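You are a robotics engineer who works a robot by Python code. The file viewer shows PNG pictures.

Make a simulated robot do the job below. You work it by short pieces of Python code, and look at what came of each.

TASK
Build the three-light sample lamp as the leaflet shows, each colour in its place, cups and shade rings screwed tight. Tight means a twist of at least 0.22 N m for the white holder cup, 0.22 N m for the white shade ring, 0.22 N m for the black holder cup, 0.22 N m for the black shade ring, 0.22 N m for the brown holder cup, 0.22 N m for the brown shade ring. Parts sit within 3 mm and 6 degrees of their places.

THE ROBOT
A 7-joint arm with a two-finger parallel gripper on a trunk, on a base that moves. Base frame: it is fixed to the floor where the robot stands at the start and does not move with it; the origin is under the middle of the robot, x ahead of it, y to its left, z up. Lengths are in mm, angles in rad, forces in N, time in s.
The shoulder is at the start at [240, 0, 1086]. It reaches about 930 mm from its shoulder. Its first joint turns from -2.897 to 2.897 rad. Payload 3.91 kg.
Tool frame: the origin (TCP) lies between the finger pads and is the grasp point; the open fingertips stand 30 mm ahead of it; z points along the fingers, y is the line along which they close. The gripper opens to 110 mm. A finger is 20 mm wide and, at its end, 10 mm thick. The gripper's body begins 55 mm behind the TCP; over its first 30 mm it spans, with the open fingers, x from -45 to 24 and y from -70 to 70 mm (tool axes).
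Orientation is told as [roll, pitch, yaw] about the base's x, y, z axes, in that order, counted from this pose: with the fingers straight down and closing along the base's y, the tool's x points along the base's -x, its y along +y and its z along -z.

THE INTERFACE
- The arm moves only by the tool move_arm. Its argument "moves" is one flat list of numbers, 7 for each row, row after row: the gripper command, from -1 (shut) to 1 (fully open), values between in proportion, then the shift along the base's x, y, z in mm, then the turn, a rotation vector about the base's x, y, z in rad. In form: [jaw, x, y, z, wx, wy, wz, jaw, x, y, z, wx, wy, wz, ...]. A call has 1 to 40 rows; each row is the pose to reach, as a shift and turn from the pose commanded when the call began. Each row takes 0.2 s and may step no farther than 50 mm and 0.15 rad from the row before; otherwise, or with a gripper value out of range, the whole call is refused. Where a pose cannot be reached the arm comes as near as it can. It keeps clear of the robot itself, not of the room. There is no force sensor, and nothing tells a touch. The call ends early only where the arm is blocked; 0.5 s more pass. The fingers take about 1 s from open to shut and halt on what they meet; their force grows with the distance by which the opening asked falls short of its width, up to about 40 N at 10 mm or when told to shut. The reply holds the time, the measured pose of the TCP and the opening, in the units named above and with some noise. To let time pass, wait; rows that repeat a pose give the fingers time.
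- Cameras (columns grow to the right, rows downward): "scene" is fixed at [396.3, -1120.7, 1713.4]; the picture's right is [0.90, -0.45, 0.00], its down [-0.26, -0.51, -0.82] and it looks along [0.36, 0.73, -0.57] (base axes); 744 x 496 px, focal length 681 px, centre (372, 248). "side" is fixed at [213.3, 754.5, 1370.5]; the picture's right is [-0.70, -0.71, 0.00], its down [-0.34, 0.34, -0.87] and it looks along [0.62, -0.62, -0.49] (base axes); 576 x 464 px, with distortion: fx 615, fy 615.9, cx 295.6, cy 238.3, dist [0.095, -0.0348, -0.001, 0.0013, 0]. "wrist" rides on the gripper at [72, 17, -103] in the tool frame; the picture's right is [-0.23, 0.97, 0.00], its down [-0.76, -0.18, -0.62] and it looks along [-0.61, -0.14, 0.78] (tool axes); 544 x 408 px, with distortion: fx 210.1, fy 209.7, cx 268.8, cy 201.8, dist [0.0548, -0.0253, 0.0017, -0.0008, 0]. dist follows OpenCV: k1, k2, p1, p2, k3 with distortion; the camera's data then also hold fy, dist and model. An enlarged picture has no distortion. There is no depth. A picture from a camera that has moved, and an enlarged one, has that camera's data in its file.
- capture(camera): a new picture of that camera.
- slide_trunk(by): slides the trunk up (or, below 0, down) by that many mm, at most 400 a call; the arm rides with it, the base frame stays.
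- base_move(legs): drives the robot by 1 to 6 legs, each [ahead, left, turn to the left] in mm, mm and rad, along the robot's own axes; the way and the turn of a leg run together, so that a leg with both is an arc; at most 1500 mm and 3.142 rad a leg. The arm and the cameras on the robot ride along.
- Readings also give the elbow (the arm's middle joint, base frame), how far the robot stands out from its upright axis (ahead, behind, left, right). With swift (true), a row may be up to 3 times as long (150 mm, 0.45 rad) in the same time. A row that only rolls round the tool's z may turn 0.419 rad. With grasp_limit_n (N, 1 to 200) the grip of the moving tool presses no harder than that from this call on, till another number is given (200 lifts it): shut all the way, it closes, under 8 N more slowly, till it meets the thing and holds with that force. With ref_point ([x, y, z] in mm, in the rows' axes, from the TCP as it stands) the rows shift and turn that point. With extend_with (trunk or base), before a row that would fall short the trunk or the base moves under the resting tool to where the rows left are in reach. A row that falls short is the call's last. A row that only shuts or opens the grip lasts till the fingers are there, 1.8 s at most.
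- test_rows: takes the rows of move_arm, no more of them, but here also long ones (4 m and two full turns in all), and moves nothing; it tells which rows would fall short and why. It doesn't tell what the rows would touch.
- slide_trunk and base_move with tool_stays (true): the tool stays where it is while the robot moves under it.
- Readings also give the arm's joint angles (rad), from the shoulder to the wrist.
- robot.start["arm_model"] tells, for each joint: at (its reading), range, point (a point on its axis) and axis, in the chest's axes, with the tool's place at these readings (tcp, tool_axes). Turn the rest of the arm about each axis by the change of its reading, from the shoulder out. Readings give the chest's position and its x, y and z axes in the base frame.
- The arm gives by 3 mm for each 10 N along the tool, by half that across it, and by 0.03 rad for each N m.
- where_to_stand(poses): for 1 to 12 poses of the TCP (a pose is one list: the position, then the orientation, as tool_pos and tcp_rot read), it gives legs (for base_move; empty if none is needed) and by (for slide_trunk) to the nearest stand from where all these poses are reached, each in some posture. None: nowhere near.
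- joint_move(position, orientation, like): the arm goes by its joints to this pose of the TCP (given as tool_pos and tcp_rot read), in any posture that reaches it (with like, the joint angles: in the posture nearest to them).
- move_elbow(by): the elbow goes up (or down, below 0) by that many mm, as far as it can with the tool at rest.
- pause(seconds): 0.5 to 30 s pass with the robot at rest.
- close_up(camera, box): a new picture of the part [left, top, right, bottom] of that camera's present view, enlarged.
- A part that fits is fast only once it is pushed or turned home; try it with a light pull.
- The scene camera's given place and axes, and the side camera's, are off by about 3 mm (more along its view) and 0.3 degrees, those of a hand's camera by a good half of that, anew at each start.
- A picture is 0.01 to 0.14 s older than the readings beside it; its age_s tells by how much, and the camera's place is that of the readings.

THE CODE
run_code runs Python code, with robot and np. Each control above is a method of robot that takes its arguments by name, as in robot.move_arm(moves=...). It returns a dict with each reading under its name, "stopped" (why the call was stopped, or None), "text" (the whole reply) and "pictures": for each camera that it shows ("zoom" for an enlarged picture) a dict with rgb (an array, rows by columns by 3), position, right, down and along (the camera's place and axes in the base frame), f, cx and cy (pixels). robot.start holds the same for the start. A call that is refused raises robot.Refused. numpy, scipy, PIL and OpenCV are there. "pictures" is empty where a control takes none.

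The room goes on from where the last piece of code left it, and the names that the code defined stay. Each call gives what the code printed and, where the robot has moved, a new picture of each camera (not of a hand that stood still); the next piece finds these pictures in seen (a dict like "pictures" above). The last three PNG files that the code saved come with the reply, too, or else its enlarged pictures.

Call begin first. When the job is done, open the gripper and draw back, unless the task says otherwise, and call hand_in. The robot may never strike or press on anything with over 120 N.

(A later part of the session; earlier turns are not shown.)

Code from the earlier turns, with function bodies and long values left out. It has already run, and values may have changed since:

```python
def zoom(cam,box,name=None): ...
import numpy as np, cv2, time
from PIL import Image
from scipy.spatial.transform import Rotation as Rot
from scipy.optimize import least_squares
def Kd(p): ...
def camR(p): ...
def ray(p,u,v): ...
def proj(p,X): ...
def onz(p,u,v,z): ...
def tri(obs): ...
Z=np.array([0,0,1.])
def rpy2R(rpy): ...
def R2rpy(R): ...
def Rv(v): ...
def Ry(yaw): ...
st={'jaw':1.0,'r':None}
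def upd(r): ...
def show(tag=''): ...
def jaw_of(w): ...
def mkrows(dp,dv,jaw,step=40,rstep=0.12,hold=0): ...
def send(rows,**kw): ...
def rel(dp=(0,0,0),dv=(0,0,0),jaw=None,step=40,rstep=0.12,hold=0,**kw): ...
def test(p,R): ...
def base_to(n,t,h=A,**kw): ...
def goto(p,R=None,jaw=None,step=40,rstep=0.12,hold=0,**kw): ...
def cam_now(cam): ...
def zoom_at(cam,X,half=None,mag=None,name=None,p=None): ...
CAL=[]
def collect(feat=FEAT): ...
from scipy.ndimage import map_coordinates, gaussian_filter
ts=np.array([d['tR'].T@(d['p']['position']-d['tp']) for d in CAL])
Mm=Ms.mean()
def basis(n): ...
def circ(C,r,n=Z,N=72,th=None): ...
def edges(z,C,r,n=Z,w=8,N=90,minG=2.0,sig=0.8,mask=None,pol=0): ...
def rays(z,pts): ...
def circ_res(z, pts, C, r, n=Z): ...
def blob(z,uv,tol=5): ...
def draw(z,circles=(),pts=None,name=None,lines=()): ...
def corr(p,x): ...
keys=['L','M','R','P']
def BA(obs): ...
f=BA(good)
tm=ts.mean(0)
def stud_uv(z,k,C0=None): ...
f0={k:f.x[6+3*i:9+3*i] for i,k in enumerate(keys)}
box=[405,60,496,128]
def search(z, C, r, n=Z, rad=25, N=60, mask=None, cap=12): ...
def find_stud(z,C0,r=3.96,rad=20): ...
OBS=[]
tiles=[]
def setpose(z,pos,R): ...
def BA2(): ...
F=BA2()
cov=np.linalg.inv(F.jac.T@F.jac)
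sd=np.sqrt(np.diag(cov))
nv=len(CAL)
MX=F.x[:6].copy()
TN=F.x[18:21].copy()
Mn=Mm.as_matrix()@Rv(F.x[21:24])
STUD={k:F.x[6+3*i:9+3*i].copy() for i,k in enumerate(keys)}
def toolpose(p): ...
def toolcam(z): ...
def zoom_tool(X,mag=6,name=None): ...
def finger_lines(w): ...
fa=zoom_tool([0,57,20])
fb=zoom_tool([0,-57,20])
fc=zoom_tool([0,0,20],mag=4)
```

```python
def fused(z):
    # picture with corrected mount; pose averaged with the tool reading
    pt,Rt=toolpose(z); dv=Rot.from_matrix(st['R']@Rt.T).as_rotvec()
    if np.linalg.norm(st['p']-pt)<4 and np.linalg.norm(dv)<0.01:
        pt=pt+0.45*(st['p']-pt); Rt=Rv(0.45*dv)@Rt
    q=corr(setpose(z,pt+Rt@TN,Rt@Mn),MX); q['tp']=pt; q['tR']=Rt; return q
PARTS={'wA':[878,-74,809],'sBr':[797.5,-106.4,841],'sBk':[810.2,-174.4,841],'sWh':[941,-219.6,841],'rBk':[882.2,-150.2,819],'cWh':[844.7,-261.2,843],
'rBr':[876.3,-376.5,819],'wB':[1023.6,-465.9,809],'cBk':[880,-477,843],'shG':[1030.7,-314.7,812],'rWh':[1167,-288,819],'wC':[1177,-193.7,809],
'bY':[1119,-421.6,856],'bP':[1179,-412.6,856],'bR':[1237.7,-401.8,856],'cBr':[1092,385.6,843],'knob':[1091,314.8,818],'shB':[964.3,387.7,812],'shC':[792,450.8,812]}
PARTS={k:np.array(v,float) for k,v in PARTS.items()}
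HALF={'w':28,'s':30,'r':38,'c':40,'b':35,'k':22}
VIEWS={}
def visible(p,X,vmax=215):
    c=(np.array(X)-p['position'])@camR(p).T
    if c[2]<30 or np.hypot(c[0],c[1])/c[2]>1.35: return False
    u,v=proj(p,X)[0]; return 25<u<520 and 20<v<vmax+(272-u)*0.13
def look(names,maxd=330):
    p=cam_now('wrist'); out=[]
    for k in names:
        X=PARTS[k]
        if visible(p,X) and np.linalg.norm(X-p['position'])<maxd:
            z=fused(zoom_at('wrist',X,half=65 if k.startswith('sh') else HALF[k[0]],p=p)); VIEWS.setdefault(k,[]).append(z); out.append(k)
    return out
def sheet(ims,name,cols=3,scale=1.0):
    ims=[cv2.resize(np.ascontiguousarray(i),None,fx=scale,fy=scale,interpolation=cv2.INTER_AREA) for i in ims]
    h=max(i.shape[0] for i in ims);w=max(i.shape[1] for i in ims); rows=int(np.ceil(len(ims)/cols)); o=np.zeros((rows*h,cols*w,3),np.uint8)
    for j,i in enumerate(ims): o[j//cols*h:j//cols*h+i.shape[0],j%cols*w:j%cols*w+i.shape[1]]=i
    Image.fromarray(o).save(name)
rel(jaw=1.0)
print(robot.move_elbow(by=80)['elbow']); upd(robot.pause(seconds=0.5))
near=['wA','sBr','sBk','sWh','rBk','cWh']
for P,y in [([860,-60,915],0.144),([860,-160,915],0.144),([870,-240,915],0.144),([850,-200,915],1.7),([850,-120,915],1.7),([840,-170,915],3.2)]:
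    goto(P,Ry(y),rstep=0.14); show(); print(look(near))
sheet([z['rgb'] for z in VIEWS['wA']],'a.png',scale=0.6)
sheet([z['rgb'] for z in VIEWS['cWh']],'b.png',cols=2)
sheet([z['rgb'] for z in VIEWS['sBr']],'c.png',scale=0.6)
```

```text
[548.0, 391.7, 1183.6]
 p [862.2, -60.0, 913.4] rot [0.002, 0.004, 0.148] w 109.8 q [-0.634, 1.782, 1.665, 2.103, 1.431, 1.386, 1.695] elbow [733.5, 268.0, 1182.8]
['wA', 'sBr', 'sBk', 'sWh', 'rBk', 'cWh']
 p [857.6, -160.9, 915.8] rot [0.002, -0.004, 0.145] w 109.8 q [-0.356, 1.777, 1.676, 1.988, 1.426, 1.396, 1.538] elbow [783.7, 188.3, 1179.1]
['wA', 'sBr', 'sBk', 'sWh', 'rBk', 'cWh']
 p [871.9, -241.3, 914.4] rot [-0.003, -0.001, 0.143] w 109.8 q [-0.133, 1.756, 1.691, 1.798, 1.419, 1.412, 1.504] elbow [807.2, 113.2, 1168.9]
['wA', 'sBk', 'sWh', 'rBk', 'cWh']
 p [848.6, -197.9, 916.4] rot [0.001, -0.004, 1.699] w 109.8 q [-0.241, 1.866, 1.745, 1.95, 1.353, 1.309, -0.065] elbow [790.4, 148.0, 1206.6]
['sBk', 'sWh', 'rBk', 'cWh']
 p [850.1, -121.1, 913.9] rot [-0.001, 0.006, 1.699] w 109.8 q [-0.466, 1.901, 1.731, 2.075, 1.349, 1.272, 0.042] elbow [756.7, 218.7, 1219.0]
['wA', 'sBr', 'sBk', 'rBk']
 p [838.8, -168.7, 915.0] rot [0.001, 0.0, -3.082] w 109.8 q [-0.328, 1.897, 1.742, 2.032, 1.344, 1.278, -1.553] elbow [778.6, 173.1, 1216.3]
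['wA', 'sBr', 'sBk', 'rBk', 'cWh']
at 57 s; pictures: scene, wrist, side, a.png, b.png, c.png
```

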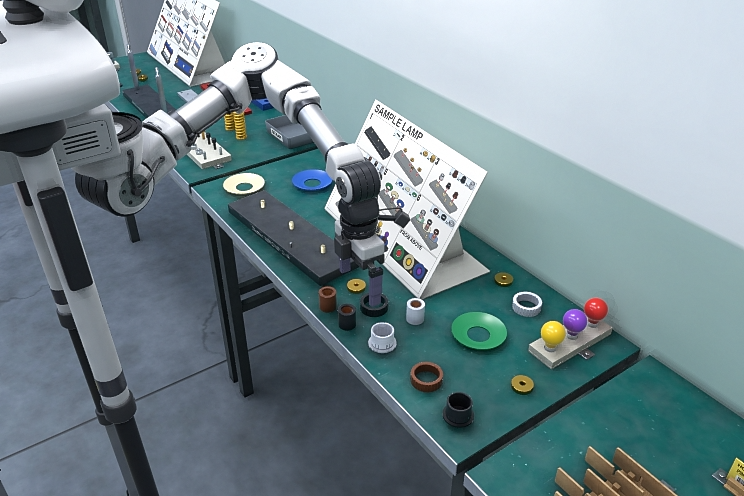

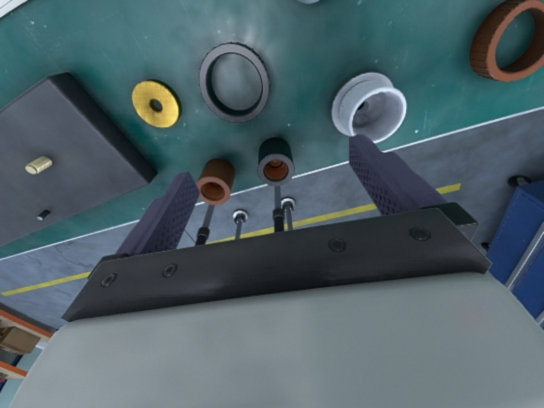

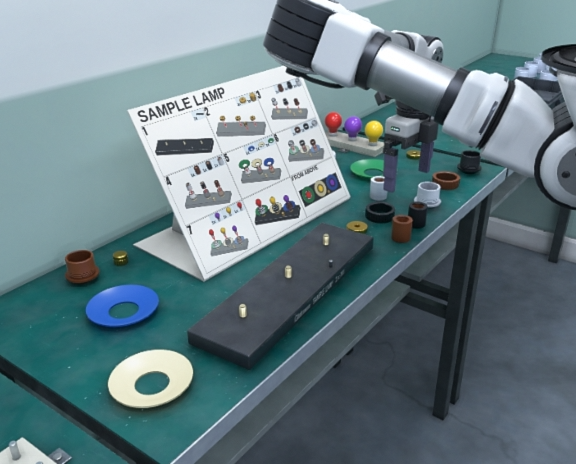

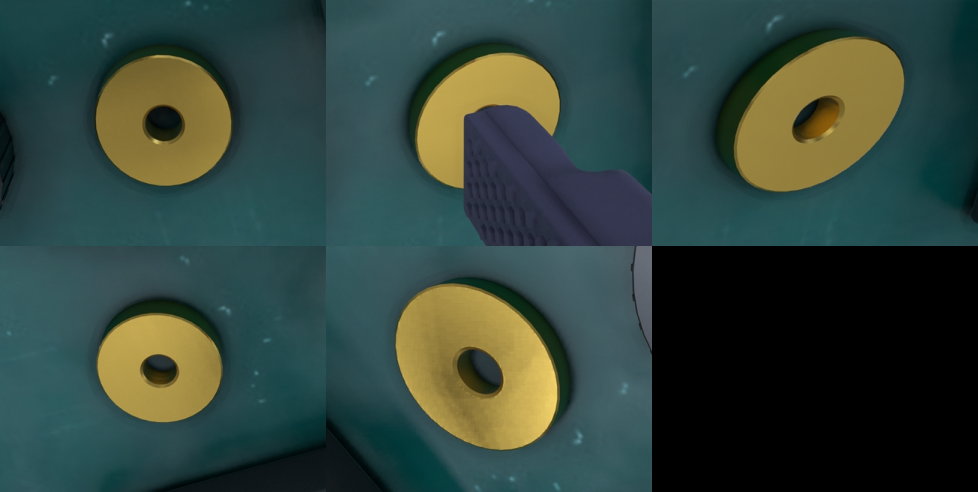

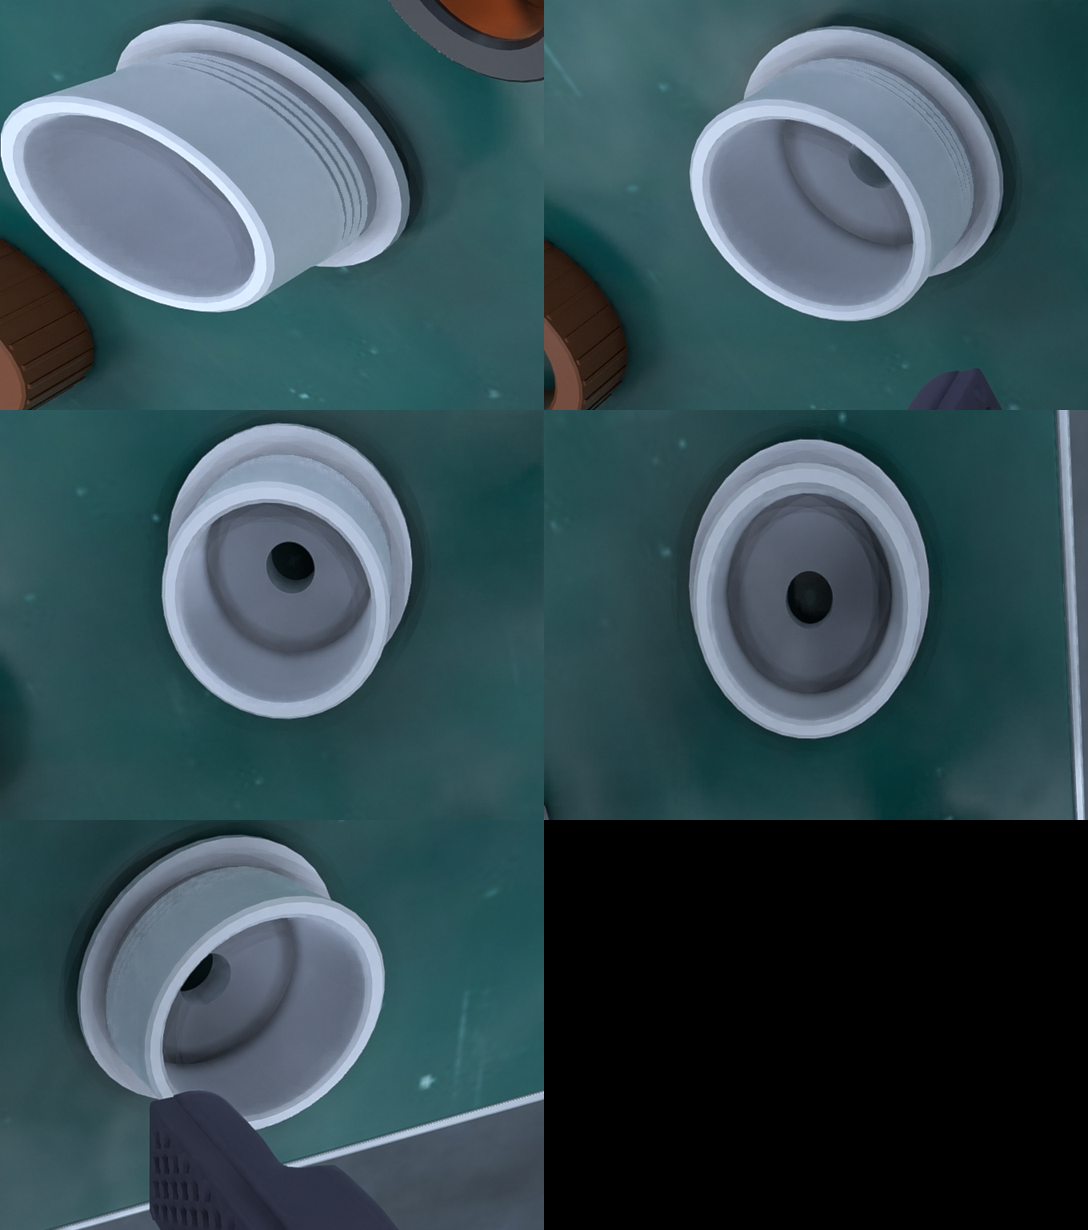

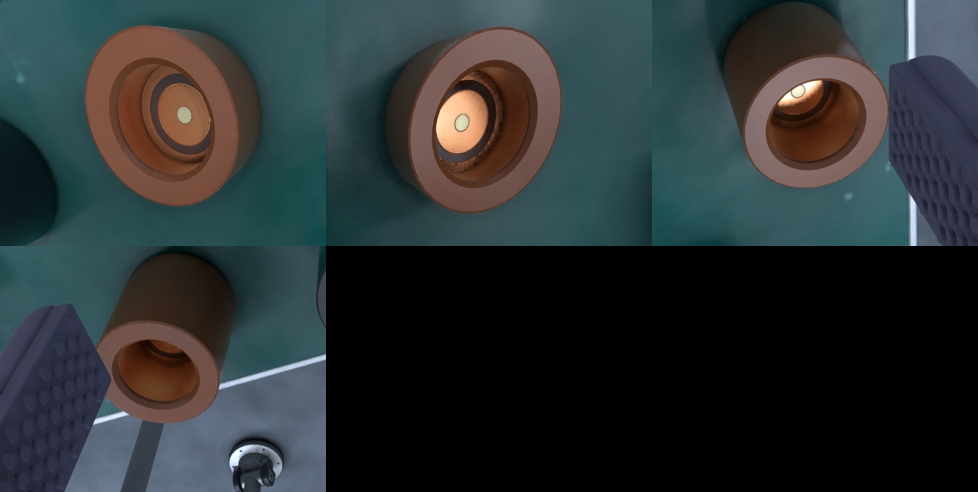

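```python
def shifted(z,d):
    q=dict(z); q['position']=z['position']+d; return q
def side_mask(z,C,kind,n=Z):
    if kind is None: return None
    d=z['position']-C; d=d-n*(d@n); d/=np.linalg.norm(d)
    def m(X):
        e=X-C; e=e/np.linalg.norm(e); return (e@d>0.1) if kind=='near' else (e@d<-0.1) if kind=='far' else (e@d<0.6) if kind=='notnear' else e@d>-0.6
    return m
def fitmulti(views,C0,cs,free=True,sig=0.45,rad=25,ws=(5,3,2),verbose=True,name=None,fixz=False):
    # cs: list of (r, dz, mask kind); the first one leads the search
    C=np.array(C0,float); cs=[list(c) for c in cs]; V=[];offs=[]
    for z in views:
        if '_g' not in z: z['_g']=gaussian_filter(z['rgb'].astype(float),(0.8,0.8,0))
        Cc=C+Z*cs[0][1]; sh,sc=search(z,Cc,cs[0][0],rad=rad,mask=side_mask(z,Cc,cs[0][2]))
        uv=proj(z,Cc)[0]+sh; o,r=ray(z,*uv); X=o+r*((Cc-o)@r); V.append(z); offs.append(Cc-X)
    offs=np.array(offs); nv=len(V); nc=len(cs); zc=C[2]
    def unpack(x):
        Cx=x[:3].copy(); o=x[3:3+3*nv].reshape(nv,3)
        if fixz: Cx[2]=zc
        cc=[(x[3+3*nv+2*j],x[4+3*nv+2*j] if j else cs[0][1]) for j in range(nc)] if free else [(c[0],c[1]) for c in cs]
        return Cx,o,cc
    x=np.r_[C,offs.ravel(),np.array([c[:2] for c in cs],float).ravel()]
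    for w in ws:
        Cx,o,cc=unpack(x)
        E=[[edges(shifted(z,o[i]),Cx+Z*dz,r,w=w,N=64,mask=side_mask(z,Cx+Z*dz,cs[j][2])) for j,(r,dz) in enumerate(cc)] for i,z in enumerate(V)]
        def res(x):
            Cx,o,cc=unpack(x); out=[]
            for i,z in enumerate(V):
                zz=shifted(z,o[i])
                for j,(r,dz) in enumerate(cc):
                    if len(E[i][j]): out.append(circ_res(zz,E[i][j],Cx+Z*dz,r)/1.0)
            return np.concatenate(out+[o.ravel()/sig*0.5,(x[3+3*nv:]-np.array([c[:2] for c in cs],float).ravel())/10,(x[:3]-C)/30])
        f=least_squares(lambda d:res(x+d),np.zeros(len(x)),loss='soft_l1',f_scale=0.7,max_nfev=25,jac=lambda d:numjac(res,x+d)); x=x+f.x
    Cx,o,cc=unpack(x)
    if verbose: print('C',np.round(Cx,2),'circles',[(round(float(r),2),round(float(Cx[2]+dz),2)) for r,dz in cc],'offs',np.round(np.linalg.norm(o,axis=1),1),'med',round(float(np.median(abs(f.fun))),2))
    VV=[shifted(z,o[i]) for i,z in enumerate(V)]
    if name: sheet([draw(z,[(Cx+Z*dz,r) for r,dz in cc]) for z in VV],name,cols=3 if nv>4 else 2,scale=0.7)
    return Cx,cc,VV
def numjac(fn,x,h=1e-3):
    f0_=fn(x); J=np.zeros((len(f0_),len(x)))
    for i in range(len(x)):
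        y=x.copy(); y[i]+=h; J[:,i]=(fn(y)-f0_)/h
    return J
def profile(VV,C,rr,zz,kind=None):
    out=np.zeros((len(zz),len(rr))); th=np.linspace(0,2*np.pi,48,endpoint=False)
    for z in VV:
        g=gaussian_filter(z['rgb'].astype(float),(0.7,0.7,0)); gy,gx=np.gradient(g,axis=(0,1))
        for t in th:
            e=np.array([np.cos(t),np.sin(t),0]); tg=np.array([-np.sin(t),np.cos(t),0])
            X=(np.array([C[0],C[1],0])+rr[None,:,None]*e+zz[:,None,None]*Z).reshape(-1,3)
            P=proj(z,X); T=proj(z,X+0.1*tg)-P; T/=np.linalg.norm(T,axis=1)[:,None]
            u=np.clip(np.round(P[:,0]).astype(int),0,g.shape[1]-1); v=np.clip(np.round(P[:,1]).astype(int),0,g.shape[0]-4)
            a=np.linalg.norm(gx[v,u]*T[:,1:]-gy[v,u]*T[:,:1],axis=1); b=np.linalg.norm(gx[v,u]*T[:,:1]+gy[v,u]*T[:,1:],axis=1)
            out+=np.sqrt(np.clip(a-2*b,0,6)).reshape(out.shape)
    return out/len(VV)/len(th)
def peaks(pr,rr,zz,n=14):
    from scipy.ndimage import maximum_filter
    m=(pr==maximum_filter(pr,size=7)); i,j=np.nonzero(m); o=np.argsort(-pr[i,j])[:n]
    return [(round(float(rr[j[k]]),1),round(float(zz[i[k]]),1),round(float(pr[i[k],j[k]]),2)) for k in o]
t0=time.time()
Cw,cc,VVw=fitmulti([VIEWS['wA'][i] for i in (0,2,3,4)],PARTS['wA'],[(18.5,0,None)],name='a.png')
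rr=np.arange(3,24,0.1); zz=np.arange(795,815,0.1); print(peaks(profile(VVw,Cw,rr,zz),rr,zz))
Cc,cc,VVc=fitmulti(VIEWS['cWh'],PARTS['cWh'],[(21.5,0,'notnear')],name='b.png')
rr=np.arange(3,32,0.15); zz=np.arange(795,850,0.15); pr=profile(VVc,Cc,rr,zz); print(peaks(pr,rr,zz,22))
Image.fromarray(cv2.resize((pr[::-1]/pr.max()*255).astype(np.uint8),None,fx=2,fy=2)).save('c.png'); print(time.time()-t0)
```

```text
C [877.14 -72.89 808.8 ] circles [(19.33, 808.8)] offs [1.  2.5 0.6 6.8] med 0.59
[(19.7, 809.5, 2.07), (5.6, 808.7, 1.92), (5.8, 809.3, 1.91), (6.2, 810.4, 1.43), (21.4, 806.7, 1.35), (22.6, 805.1, 1.32), (21.1, 807.3, 1.32), (21.9, 806.1, 1.31), (22.2, 805.6, 1.31), (21.3, 801.7, 1.08), (20.6, 800.8, 1.04), (21.1, 800.4, 1.02), (21.2, 800.8, 1.02), (20.5, 800.1, 1.01)]
C [ 845.38 -258.55  843.03] circles [(21.8, 843.03)] offs [1.8 1.4 1.1 1.1 1. ] med 0.3
[(18.3, 842.5, 2.32), (21.9, 843.1, 2.29), (19.2, 843.7, 2.15), (21.0, 843.9, 2.07), (26.8, 812.2, 1.66), (19.8, 840.6, 1.54), (18.7, 813.4, 1.49), (18.7, 814.6, 1.48), (27.0, 809.7, 1.47), (19.2, 812.4, 1.46), (19.0, 811.8, 1.45), (17.8, 846.0, 1.44), (5.1, 812.5, 1.42), (19.9, 839.8, 1.42), (18.7, 815.8, 1.42), (20.8, 808.9, 1.41), (18.3, 839.1, 1.39), (19.5, 807.7, 1.38), (20.8, 807.7, 1.37), (20.4, 809.7, 1.34), (26.7, 814.8, 1.31), (23.1, 807.6, 1.3)]
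23.69896364212036
at 57 s; pictures: a.png, b.png, c.png
```

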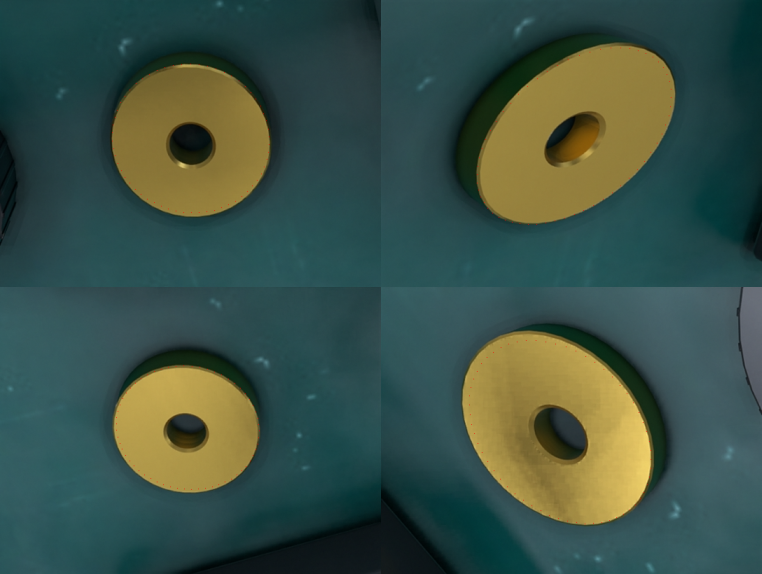

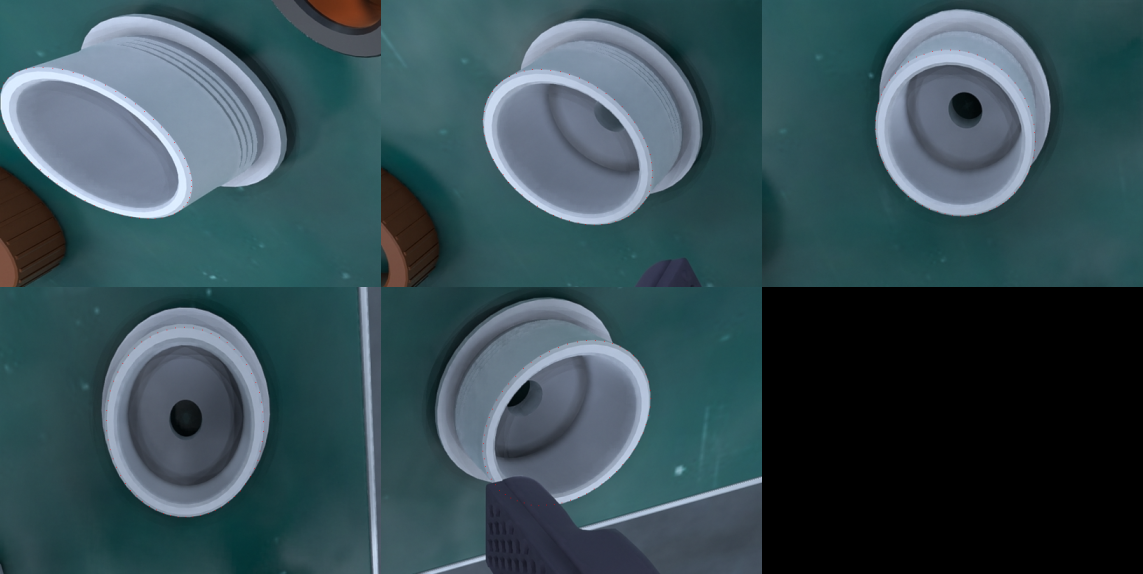

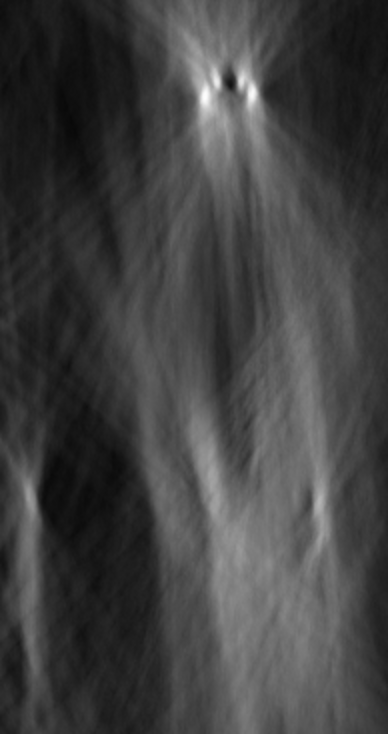

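```python
def circ_res(z,pts,C,r,n=Z):
    # signed distance (px) of picture points from the projected circle, via the circle's plane
    K,_=Kd(z); R=camR(z); o=z['position']; n=np.array(n,float); C=np.array(C,float)
    d=np.c_[(pts-K[:2,2])/[K[0,0],K[1,1]],np.ones(len(pts))]@R
    X=o+d*(((C-o)@n)/(d@n))[:,None]; e=X-C; e/=np.linalg.norm(e,axis=1)[:,None]
    def pr(Y):
        c=(Y-o)@R.T; return c[:,:2]/c[:,2:]*[K[0,0],K[1,1]]+K[:2,2]
    P=pr(C+r*e); T=pr(C+r*e+0.01*np.cross(n,e))-P; O=pr(C+(r+0.01)*e)-P
    Nr=np.stack([T[:,1],-T[:,0]],1); Nr/=np.linalg.norm(Nr,axis=1)[:,None]; Nr*=np.sign((Nr*O).sum(1))[:,None]
    return ((pts-P)*Nr).sum(1)
t0=time.time()
Cw,cc,VVw=fitmulti([VIEWS['wA'][i] for i in (0,2,3,4)],PARTS['wA'],[(19.9,0,None)],name='a.png')
rr=np.arange(3,24,0.1); zz=np.arange(795,815,0.1); print(peaks(profile(VVw,Cw,rr,zz),rr,zz,8))
print(fitmulti(VVw,Cw,[(19.9,0,None),(20,-8,'near')],ws=(6,3))[1])
for k in ['sBr','sBk','sWh']:
    C,cc,VV=fitmulti(VIEWS[k],PARTS[k],[(17.3,0,None)],name='b.png' if k=='sBr' else None); PARTS[k]=C
    rr=np.arange(3,22,0.15); zz=np.arange(795,850,0.2); print(k,peaks(profile(VV,C,rr,zz),rr,zz,8))
C,cc,VV=fitmulti(VIEWS['rBk'],PARTS['rBk'],[(27.5,0,None)],name='c.png'); PARTS['rBk']=C
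rr=np.arange(18,32,0.15); zz=np.arange(795,825,0.2); print(peaks(profile(VV,C,rr,zz),rr,zz,8)); print(time.time()-t0)
PARTS['wA']=Cw; PARTS['cWh']=Cc
```

```text
C [877.37 -72.87 808.42] circles [(19.83, 808.42)] offs [1.5 1.6 0.7 4.3] med 0.3
[(19.9, 808.2, 2.45), (19.8, 808.3, 2.45), (19.9, 808.3, 2.45), (19.8, 808.2, 2.45), (5.4, 808.0, 2.4), (6.2, 809.0, 2.2), (22.1, 804.4, 1.33), (22.5, 803.7, 1.31)]
C [877.55 -73.07 808.68] circles [(19.73, 808.68), (19.99, 798.95)] offs [0.8 0.6 0.6 1.2] med 0.59
[(np.float64(19.733358662203354), 0), (np.float64(19.987611127177228), np.float64(-9.72747363064453))]
C [ 797.58 -105.53  841.37] circles [(17.58, 841.37)] offs [3.2 1.5 1.5 1.1] med 0.21
sBr [(17.5, 841.6, 2.35), (12.3, 841.6, 2.13), (10.9, 839.4, 1.89), (6.7, 820.6, 1.64), (8.7, 820.4, 1.29), (7.9, 826.4, 1.11), (9.3, 828.2, 1.09), (17.8, 800.4, 1.07)]
C [ 810.75 -172.89  842.33] circles [(17.48, 842.33)] offs [1.2 1.1 2.1 0.6 0.7 0.9] med 0.25
sBk [(17.5, 842.4, 2.28), (11.1, 839.8, 2.27), (17.8, 841.4, 2.26), (12.3, 842.0, 2.18), (6.9, 820.6, 1.8), (8.8, 820.6, 1.37), (17.8, 802.0, 1.05), (7.5, 825.2, 1.03)]
C [ 941.62 -217.95  841.01] circles [(18.01, 841.01)] offs [0.8 0.7 1.  0.7] med 0.16
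sWh [(18.1, 841.2, 2.21), (11.1, 840.0, 2.21), (12.4, 841.4, 2.2), (18.1, 802.0, 1.36), (18.0, 801.2, 1.32), (14.5, 836.0, 0.94), (13.2, 836.6, 0.93), (13.8, 836.4, 0.93)]
C [ 881.8  -152.17  819.33] circles [(27.78, 819.33)] offs [4.6 2.6 1.1 6.  4.9 2.4] med 0.51
[(27.9, 819.6, 1.24), (22.6, 819.8, 1.19), (28.3, 820.8, 1.1), (28.2, 821.8, 1.04), (26.4, 796.0, 1.03), (25.9, 795.0, 1.03), (22.0, 818.4, 1.02), (23.2, 821.4, 0.97)]
27.813571453094482
at 57 s; pictures: a.png, b.png, c.png
```

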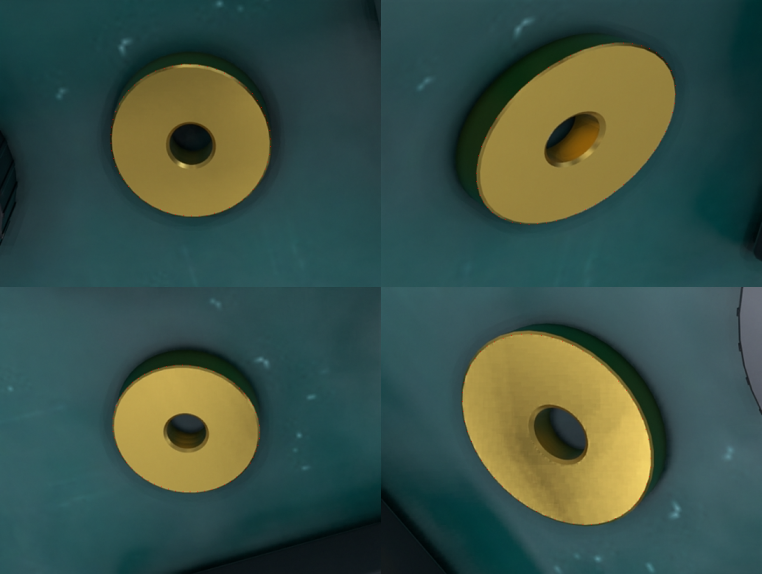

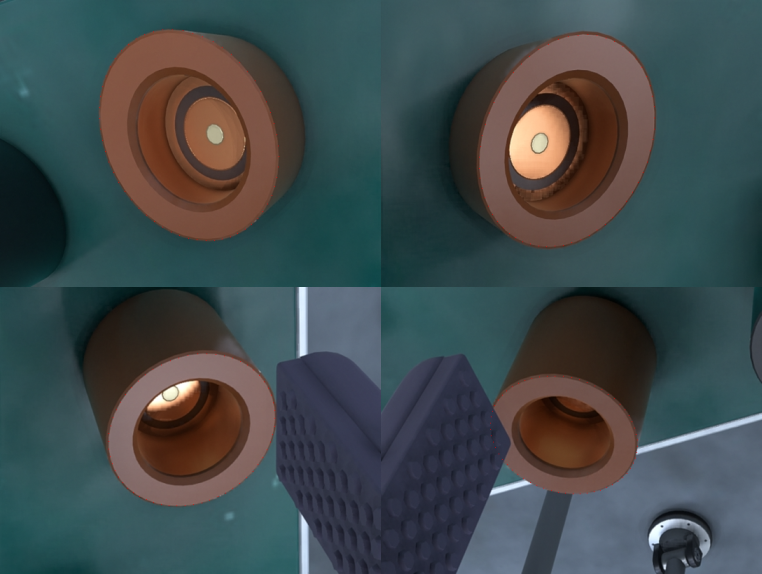

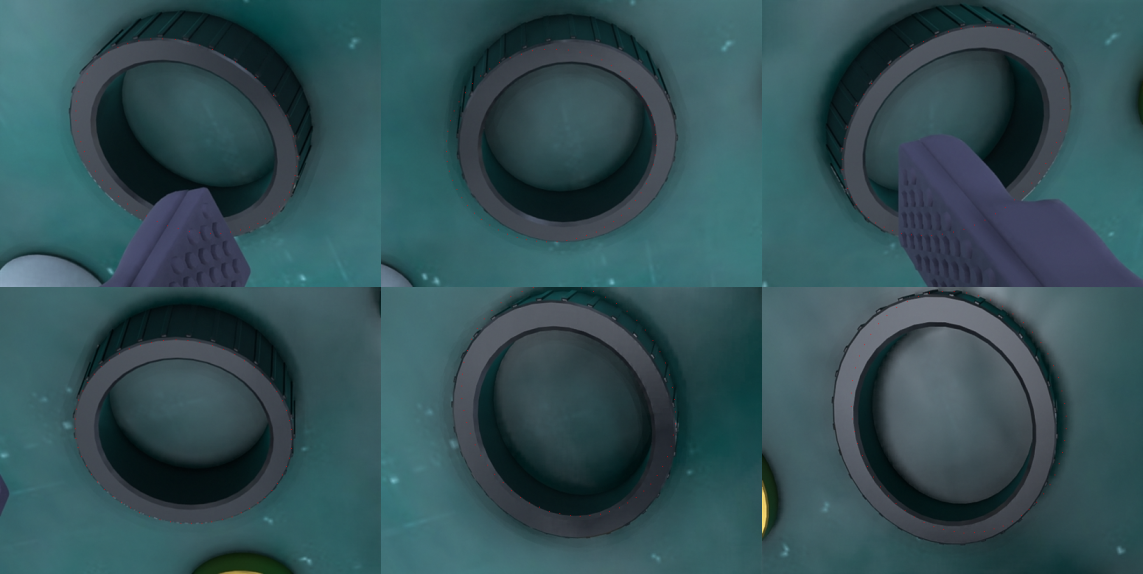

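```python
def gn(fe,fp,x,it=8,fs=0.7):
    x=np.array(x,float)
    for k in range(it):
        r=fe(x); J=numjac(fe,x,1e-4); w=1/(1+(r/fs)**2) if k>1 else 1/np.sqrt(1+(r/fs)**2)
        rp=fp(x); Jp=numjac(fp,x,1e-4)
        H=(J.T*w)@J+Jp.T@Jp; d=-np.linalg.solve(H+1e-9*np.eye(len(x)),(J.T*w)@r+Jp.T@rp); x+=d
        if abs(d).max()<2e-3 and k>2: break
    return x,fe(x),np.sqrt(np.diag(np.linalg.inv(H+1e-9*np.eye(len(x)))))
def finger_mask(z,w=None):
    # True for points of the world that the fingers or the hand's body do not hide
    if 'tp' not in z: return lambda X:True
    w=z.get('w',110); o=(z['position']-z['tp'])@z['tR']
    boxes=[(np.array([-11,w/2-1,-60]),np.array([11,w/2+11,31])),(np.array([-11,-w/2-11,-60]),np.array([11,-w/2+1,31])),
           (np.array([-11,w/2,-60]),np.array([11,w/2+18,4])),(np.array([-11,-w/2-18,-60]),np.array([11,-w/2,4])),(np.array([-45,-72,-100]),np.array([25,72,-54]))]
    def m(X):
        d=(X-z['tp'])@z['tR']-o; d=np.where(abs(d)<1e-9,1e-9,d)
        for lo,hi in boxes:
            a=(lo-o)/d;b=(hi-o)/d; t0=np.minimum(a,b).max(); t1=np.maximum(a,b).min()
            if t0<t1 and t0<1 and t1>0: return False
        return True
    return m
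def both(z,C,kind,n=Z):
    a=side_mask(z,C,kind,n) if not callable(kind) else kind; b=finger_mask(z)
    return b if a is None else (lambda X:a(X) and b(X))
_fused=fused
def fused(z):
    q=_fused(z); q['w']=st['w']; return q
def fitmulti(views,C0,cs,free=True,sig=0.5,rad=25,ws=(5,3,2),verbose=True,name=None,zsd=30,rsearch=(0,)):
    C=np.array(C0,float); cs=[list(c) for c in cs]; V=list(views); best=None
    for z in V:
        if '_g' not in z: z['_g']=gaussian_filter(z['rgb'].astype(np.float32),(0.8,0.8,0))
    for dr in rsearch:
        offs=[];tot=0
        for z in V:
            Cc=C+Z*cs[0][1]; sh,sc=search(z,Cc,cs[0][0]+dr,rad=rad,mask=both(z,Cc,cs[0][2]),N=48); tot+=sc
            uv=proj(z,Cc)[0]+sh; o,r=ray(z,*uv); X=o+r*((Cc-o)@r); offs.append(Cc-X)
        if best is None or tot>best[0]: best=(tot,dr,np.array(offs))
    cs[0][0]+=best[1]; offs=best[2]; nv=len(V); nc=len(cs); c0=np.array([c[:2] for c in cs],float)
    csd=np.full((nc,2),5. if free else 0.02); csd[0,1]=0.001
    unpack=lambda x:(x[:3],x[3:3+3*nv].reshape(nv,3),x[3+3*nv:].reshape(nc,2))
    x=np.r_[C,offs.ravel(),c0.ravel()]
    for w in ws:
        Cx,o,cc=unpack(x)
        E=[[edges(shifted(z,o[i]),Cx+Z*dz,r,w=w,N=64,mask=both(z,Cx+Z*dz,cs[j][2])) for j,(r,dz) in enumerate(cc)] for i,z in enumerate(V)]
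        def fe(x):
            Cx,o,cc=unpack(x)
            return np.concatenate([circ_res(shifted(z,o[i]),E[i][j],Cx+Z*dz,r) for i,z in enumerate(V) for j,(r,dz) in enumerate(cc) if len(E[i][j])])/1.5
        def fp(x):
            Cx,o,cc=unpack(x); return np.r_[o.ravel()/sig,((cc-c0)/csd).ravel(),(Cx-C)/[30,30,zsd]]
        x,r_,sd=gn(fe,fp,x,fs=0.5)
    Cx,o,cc=unpack(x)
    if verbose: print('C',np.round(Cx,2),'sd',np.round(sd[:3],2),'circles',[(round(float(r),2),round(float(Cx[2]+dz),2)) for r,dz in cc],'offs',np.round(np.linalg.norm(o,axis=1),1),'med px',round(1.5*float(np.median(abs(r_))),2),'n',len(r_))
    VV=[shifted(z,o[i]) for i,z in enumerate(V)]
    if name: sheet([draw(z,[(Cx+Z*dz,r) for r,dz in cc]) for z in VV],name,cols=3 if nv>4 else 2,scale=1.0 if nv<3 else 0.7)
    return Cx.copy(),cc,VV
t0=time.time()
Cw,cc,VVw=fitmulti(VIEWS['wA'],PARTS['wA'],[(19.9,0,None),(6.2,0.7,None),(20,-8.5,'near')]); PARTS['wA']=Cw
Cc,cc,VVc=fitmulti(VIEWS['cWh'],PARTS['cWh'],[(21.9,0,'notnear'),(18.3,-0.5,'far'),(27,-31,'near'),(5.1,-30.5,None)],name='a.png'); PARTS['cWh']=Cc
for k in ['sBr','sBk','sWh']:
    PARTS[k],cc,VV=fitmulti(VIEWS[k],PARTS[k],[(12.3,0,None),(17.9,-0.5,'far'),(18,-41,'near')])
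C,cc,VV=fitmulti(VIEWS['rBk'],[882,-150,819.5],[(28.5,0,None)],name='c.png',rsearch=(0,0.5,1)); PARTS['rBk']=C
rr=np.arange(18,32,0.15); zz=np.arange(795,825,0.2); print(peaks(profile(VV,C,rr,zz),rr,zz,8)); print(time.time()-t0)
```

```text
C [877.56 -73.16 808.8 ] sd [0.27 0.35 0.65] circles [(19.84, 808.8), (6.14, 809.55), (19.93, 799.95)] offs [1.2 0.6 0.8 0.2 1.2] med px 0.18 n 619
C [ 845.61 -258.87  842.9 ] sd [0.23 0.3  0.51] circles [(21.9, 842.9), (18.43, 842.89), (26.89, 812.01), (5.29, 812.23)] offs [1.1 1.  0.9 0.4 1.1] med px 0.16 n 685
C [ 797.65 -105.72  841.69] sd [0.28 0.29 0.64] circles [(12.31, 841.69), (17.42, 841.76), (17.89, 801.94)] offs [1.2 0.8 0.5 0.9] med px 0.15 n 426
C [ 810.68 -172.97  841.67] sd [0.21 0.21 0.49] circles [(12.31, 841.67), (17.88, 841.21), (17.78, 800.76)] offs [1.2 0.8 0.9 0.6 0.4 1. ] med px 0.16 n 671
C [ 941.76 -217.95  841.4 ] sd [0.5  0.28 0.6 ] circles [(12.37, 841.4), (17.95, 840.98), (17.95, 801.26)] offs [0.7 0.7 1.  0.8] med px 0.11 n 412
C [ 882.09 -149.25  819.8 ] sd [0.25 0.23 0.55] circles [(28.49, 819.8)] offs [1.  1.2 1.  0.8 0.2 1.4] med px 0.42 n 312
[(22.6, 818.8, 2.05), (28.5, 820.0, 2.03), (23.5, 819.8, 1.93), (22.5, 801.0, 1.27), (21.0, 803.4, 1.12), (21.7, 804.6, 1.03), (28.8, 799.8, 1.02), (29.5, 801.4, 0.99)]
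29.97981286048889
at 57 s; pictures: a.png, c.png
```

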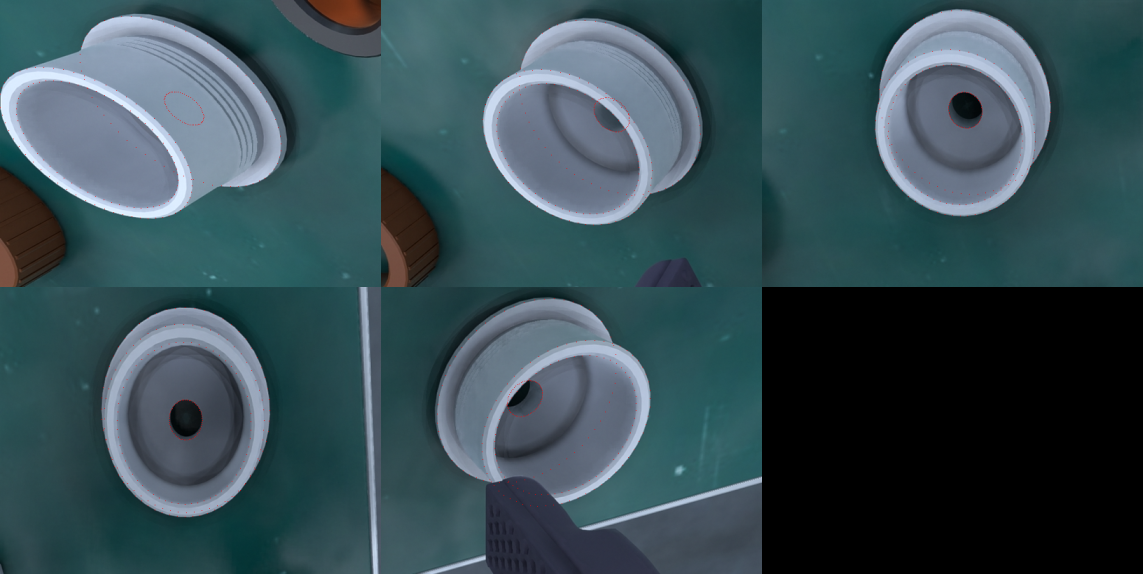

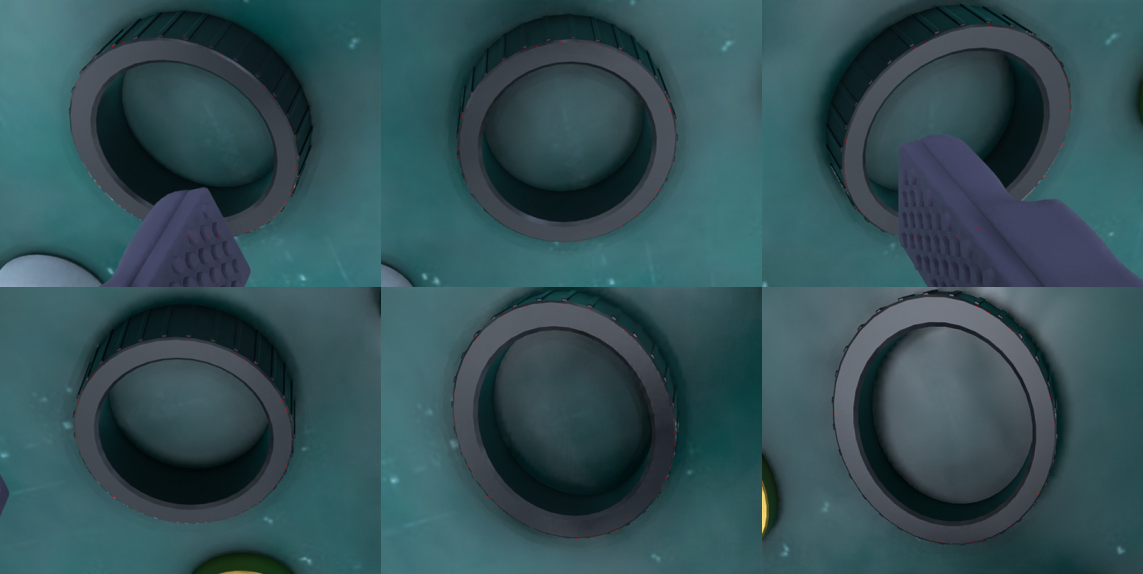

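```python
def calview(i,k):
    z=CAL[i]['z'][k]; e=F.x[24:].reshape(-1,6)[i]
    return corr(setpose(z,z['position']+e[:3],Rv(e[3:])@camR(z).T),MX)
for k in 'LRP':
    VV=[calview(i,k) for i,kk,*_ in OBS if kk==k][:10]
    rr=np.arange(1.5,6,0.1); zz=np.arange(820,848,0.1); print(k,peaks(profile(VV,STUD[k],rr,zz),rr,zz,6))
zl=calview(22,'L'); draw(zl,[(STUD['L'],3.96),(np.r_[STUD['L'][:2],826],5)],name='a.png')
def pose():
    z=fused(cam_now('wrist')); return z['tp'],z['tR']
def fine(p,R,n=2,tol=0.6,rtol=0.0025):
    for i in range(n):
        tp,tR=pose(); dp=np.array(p)-tp; dv=Rot.from_matrix(R@tR.T).as_rotvec()
        if np.linalg.norm(dp)<tol and np.linalg.norm(dv[:2])<rtol: break
        rel(dp,dv,hold=1)
    tp,tR=pose(); print('at',np.round(tp,2),np.round(R2rpy(tR),4),'w',st['w'],'j7',st['q'][6]); return tp,tR
MODEL={'w':[(19.85,0,None),(6.15,0.7,None)],'s':[(12.33,0,None),(17.9,-0.5,'far')],'c':[(21.9,0,'notnear'),(18.4,-0.2,'far')],'r':[(23.5,0,None),(22.55,-1,'far')],'stud':[(3.96,0,None)]}
def locate(C0,model,half=30,name=None,zsd=0.3,rad=25,verbose=True):
    z=fused(zoom_at('wrist',C0,half=half))
    C,cc,VV=fitmulti([z],C0,model,free=False,sig=0.01,zsd=zsd,name=name,rad=rad,verbose=False)
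    if verbose: print('seen at',np.round(C,2),'from tool',np.round(C-z['tp'],2))
    return C,z
goto([877,-73,900],Ry(1.7),rstep=0.14); goto([877.5,-73.1,865],Ry(0.23),jaw=jaw_of(54),rstep=0.14); fine([877.5,-73.1,865],Ry(0.23))
C,z=locate(PARTS['wA'],MODEL['w'],name='b.png')
```

```text
L [(3.9, 845.4, 2.43), (4.4, 844.6, 2.0), (5.0, 843.3, 1.81), (5.0, 828.2, 1.59), (4.9, 827.8, 1.56), (5.2, 842.0, 1.23)]
R [(3.9, 845.2, 2.44), (4.5, 844.4, 2.05), (5.0, 843.1, 1.82), (5.0, 827.8, 1.67), (5.1, 826.7, 1.44), (5.0, 829.4, 1.26)]
P [(2.3, 838.5, 2.13), (2.8, 837.9, 1.83), (3.1, 827.1, 1.37), (3.0, 829.3, 0.93), (2.8, 835.5, 0.81), (2.9, 834.7, 0.71)]
at [877.48 -73.82 865.54] [ 0.0012 -0.0029  0.2346] w 54.5 j7 1.602
seen at [877.05 -73.15 808.99] from tool [ -0.44   0.67 -56.56]
at 64 s; pictures: scene, wrist, side, a.png, b.png
```

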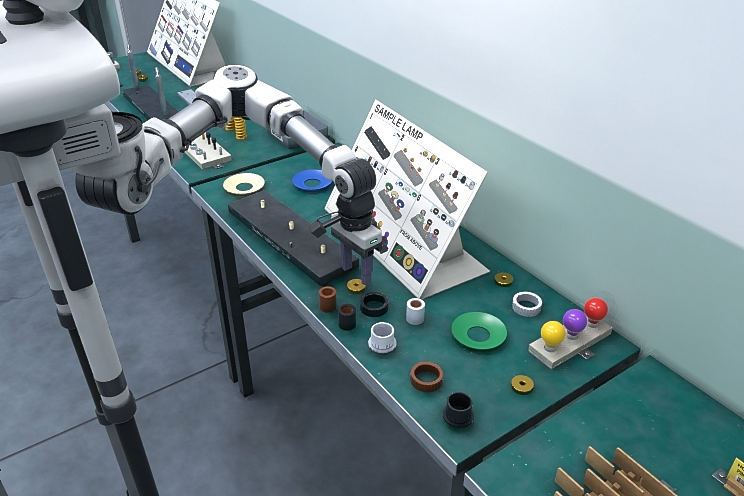

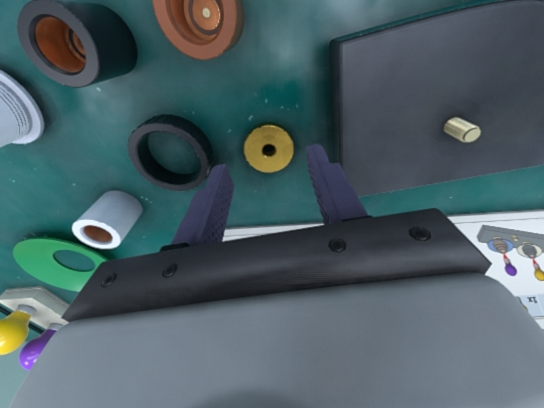

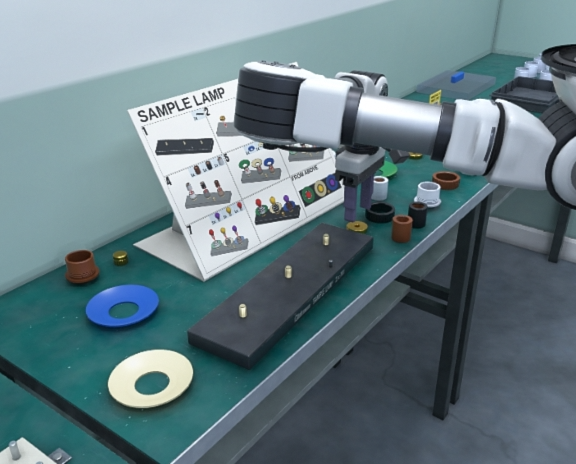

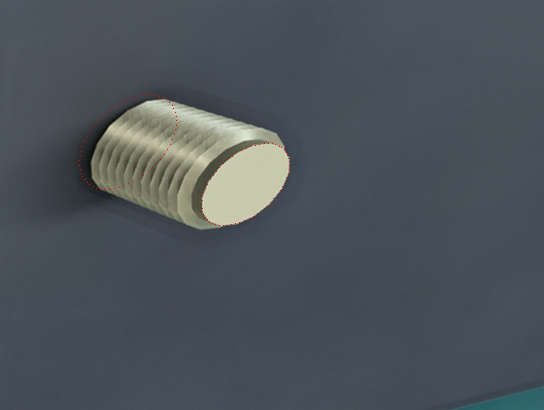

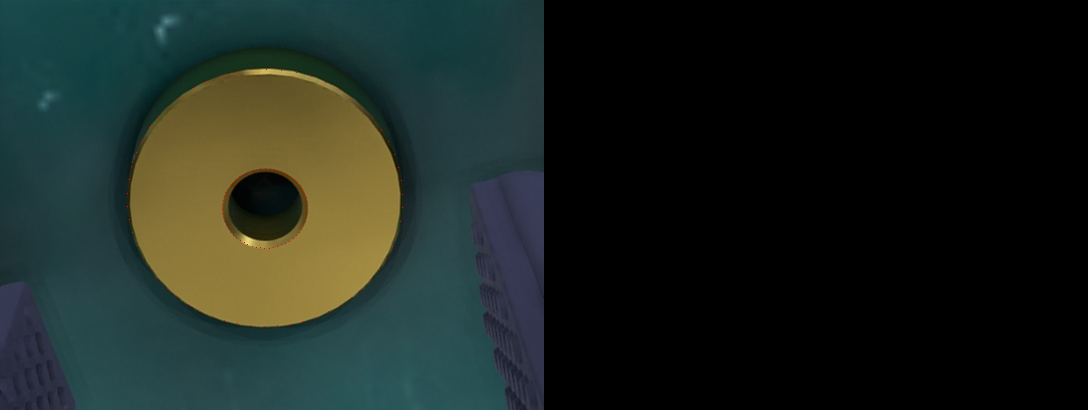

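```python
def sheet(ims,name,cols=3,scale=1.0):
    cols=min(cols,len(ims))
    ims=[cv2.resize(np.ascontiguousarray(i),None,fx=scale,fy=scale,interpolation=cv2.INTER_AREA) for i in ims]
    h=max(i.shape[0] for i in ims);w=max(i.shape[1] for i in ims); rows=int(np.ceil(len(ims)/cols)); o=np.zeros((rows*h,cols*w,3),np.uint8)
    for j,i in enumerate(ims): o[j//cols*h:j//cols*h+i.shape[0],j%cols*w:j%cols*w+i.shape[1]]=i
    Image.fromarray(o).save(name)
def inhand(Ct,nt,model,half=32,name=None,tilt_sd=0.05,zsd=0.7,rad=20,verbose=True):
    # pose of a held round part in tool axes; nt is the part's up axis there
    p=cam_now('wrist'); pt,Rt=toolpose(p); z=toolcam(zoom_at('wrist',pt+Rt@Ct,half=half,p=p)); z['tp']=np.zeros(3); z['tR']=np.eye(3); z['w']=st['w']
    Ct=np.array(Ct,float); nt=np.array(nt,float); a,b=basis(nt)
    c=Ct+nt*model[0][1]; sh,sc=search(z,c,model[0][0],nt,rad=rad,mask=both(z,c,model[0][2],nt)); uv=proj(z,c)[0]+sh; o,r=ray(z,*uv); X=o+r*((c-o)@nt)/(r@nt)
    x=np.r_[Ct+X-c,0,0]; N=lambda x:(nt+x[3]*a+x[4]*b)/np.linalg.norm(nt+x[3]*a+x[4]*b)
    for w in (5,3,2):
        n=N(x); E=[edges(z,x[:3]+n*dz,r,n,w=w,N=90,mask=both(z,x[:3]+n*dz,k,n)) for r,dz,k in model]
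        fe=lambda x:np.concatenate([circ_res(z,e,x[:3]+N(x)*m[1],m[0],N(x)) for e,m in zip(E,model) if len(e)])/1.5
        x,r_,sd=gn(fe,lambda x:np.r_[(x[:3]-Ct)@nt/zsd,(x[:3]-Ct)/10,x[3:]/tilt_sd],x,fs=0.5)
    n=N(x)
    if verbose: print('in hand',np.round(x[:3],2),'axis',np.round(n,4),'sd',np.round(sd,3),'med px',round(1.5*float(np.median(abs(r_))),2),len(r_))
    if name: draw(z,[(x[:3]+n*dz,r,n) for r,dz,k in model],name=name)
    return x[:3].copy(),n
def grip(force=25):
    r=rel(jaw=-1,grasp_limit_n=force); upd(robot.pause(seconds=0.5)); print('grip width',st['w']); return r
rel(C+[0,0,22.5]-z['tp'],step=12,hold=1)
C,z=locate(PARTS['wA'],MODEL['w'])
Ct=z['tR'].T@(C-z['tp']); nt=z['tR'].T@Z
grip(25)
inhand(Ct,nt,MODEL['w'])
rel([0,0,20],step=10); rel([0,0,45]); show()
Ct,nt=inhand(Ct,nt,MODEL['w'],name='a.png')
```

```text
seen at [877.38 -72.06 808.27] from tool [ -0.79  -0.55 -21.68]
grip width 38.7
in hand [ 0.77 -0.12 22.16] axis [-0.001   0.0037 -1.    ] sd [0.197 0.057 0.359 0.008 0.007] med px 0.12 132
 p [876.6, -70.4, 896.2] rot [0.001, -0.003, 0.234] w 38.7 q [-0.585, 1.728, 1.689, 2.046, 1.489, 1.395, 1.609] elbow [745.2, 259.9, 1163.2]
in hand [ 0.68 -0.14 22.26] axis [ 0.0077  0.0051 -1.    ] sd [0.19  0.056 0.342 0.007 0.007] med px 0.18 152
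at 68 s; pictures: scene, wrist, side, a.png
```

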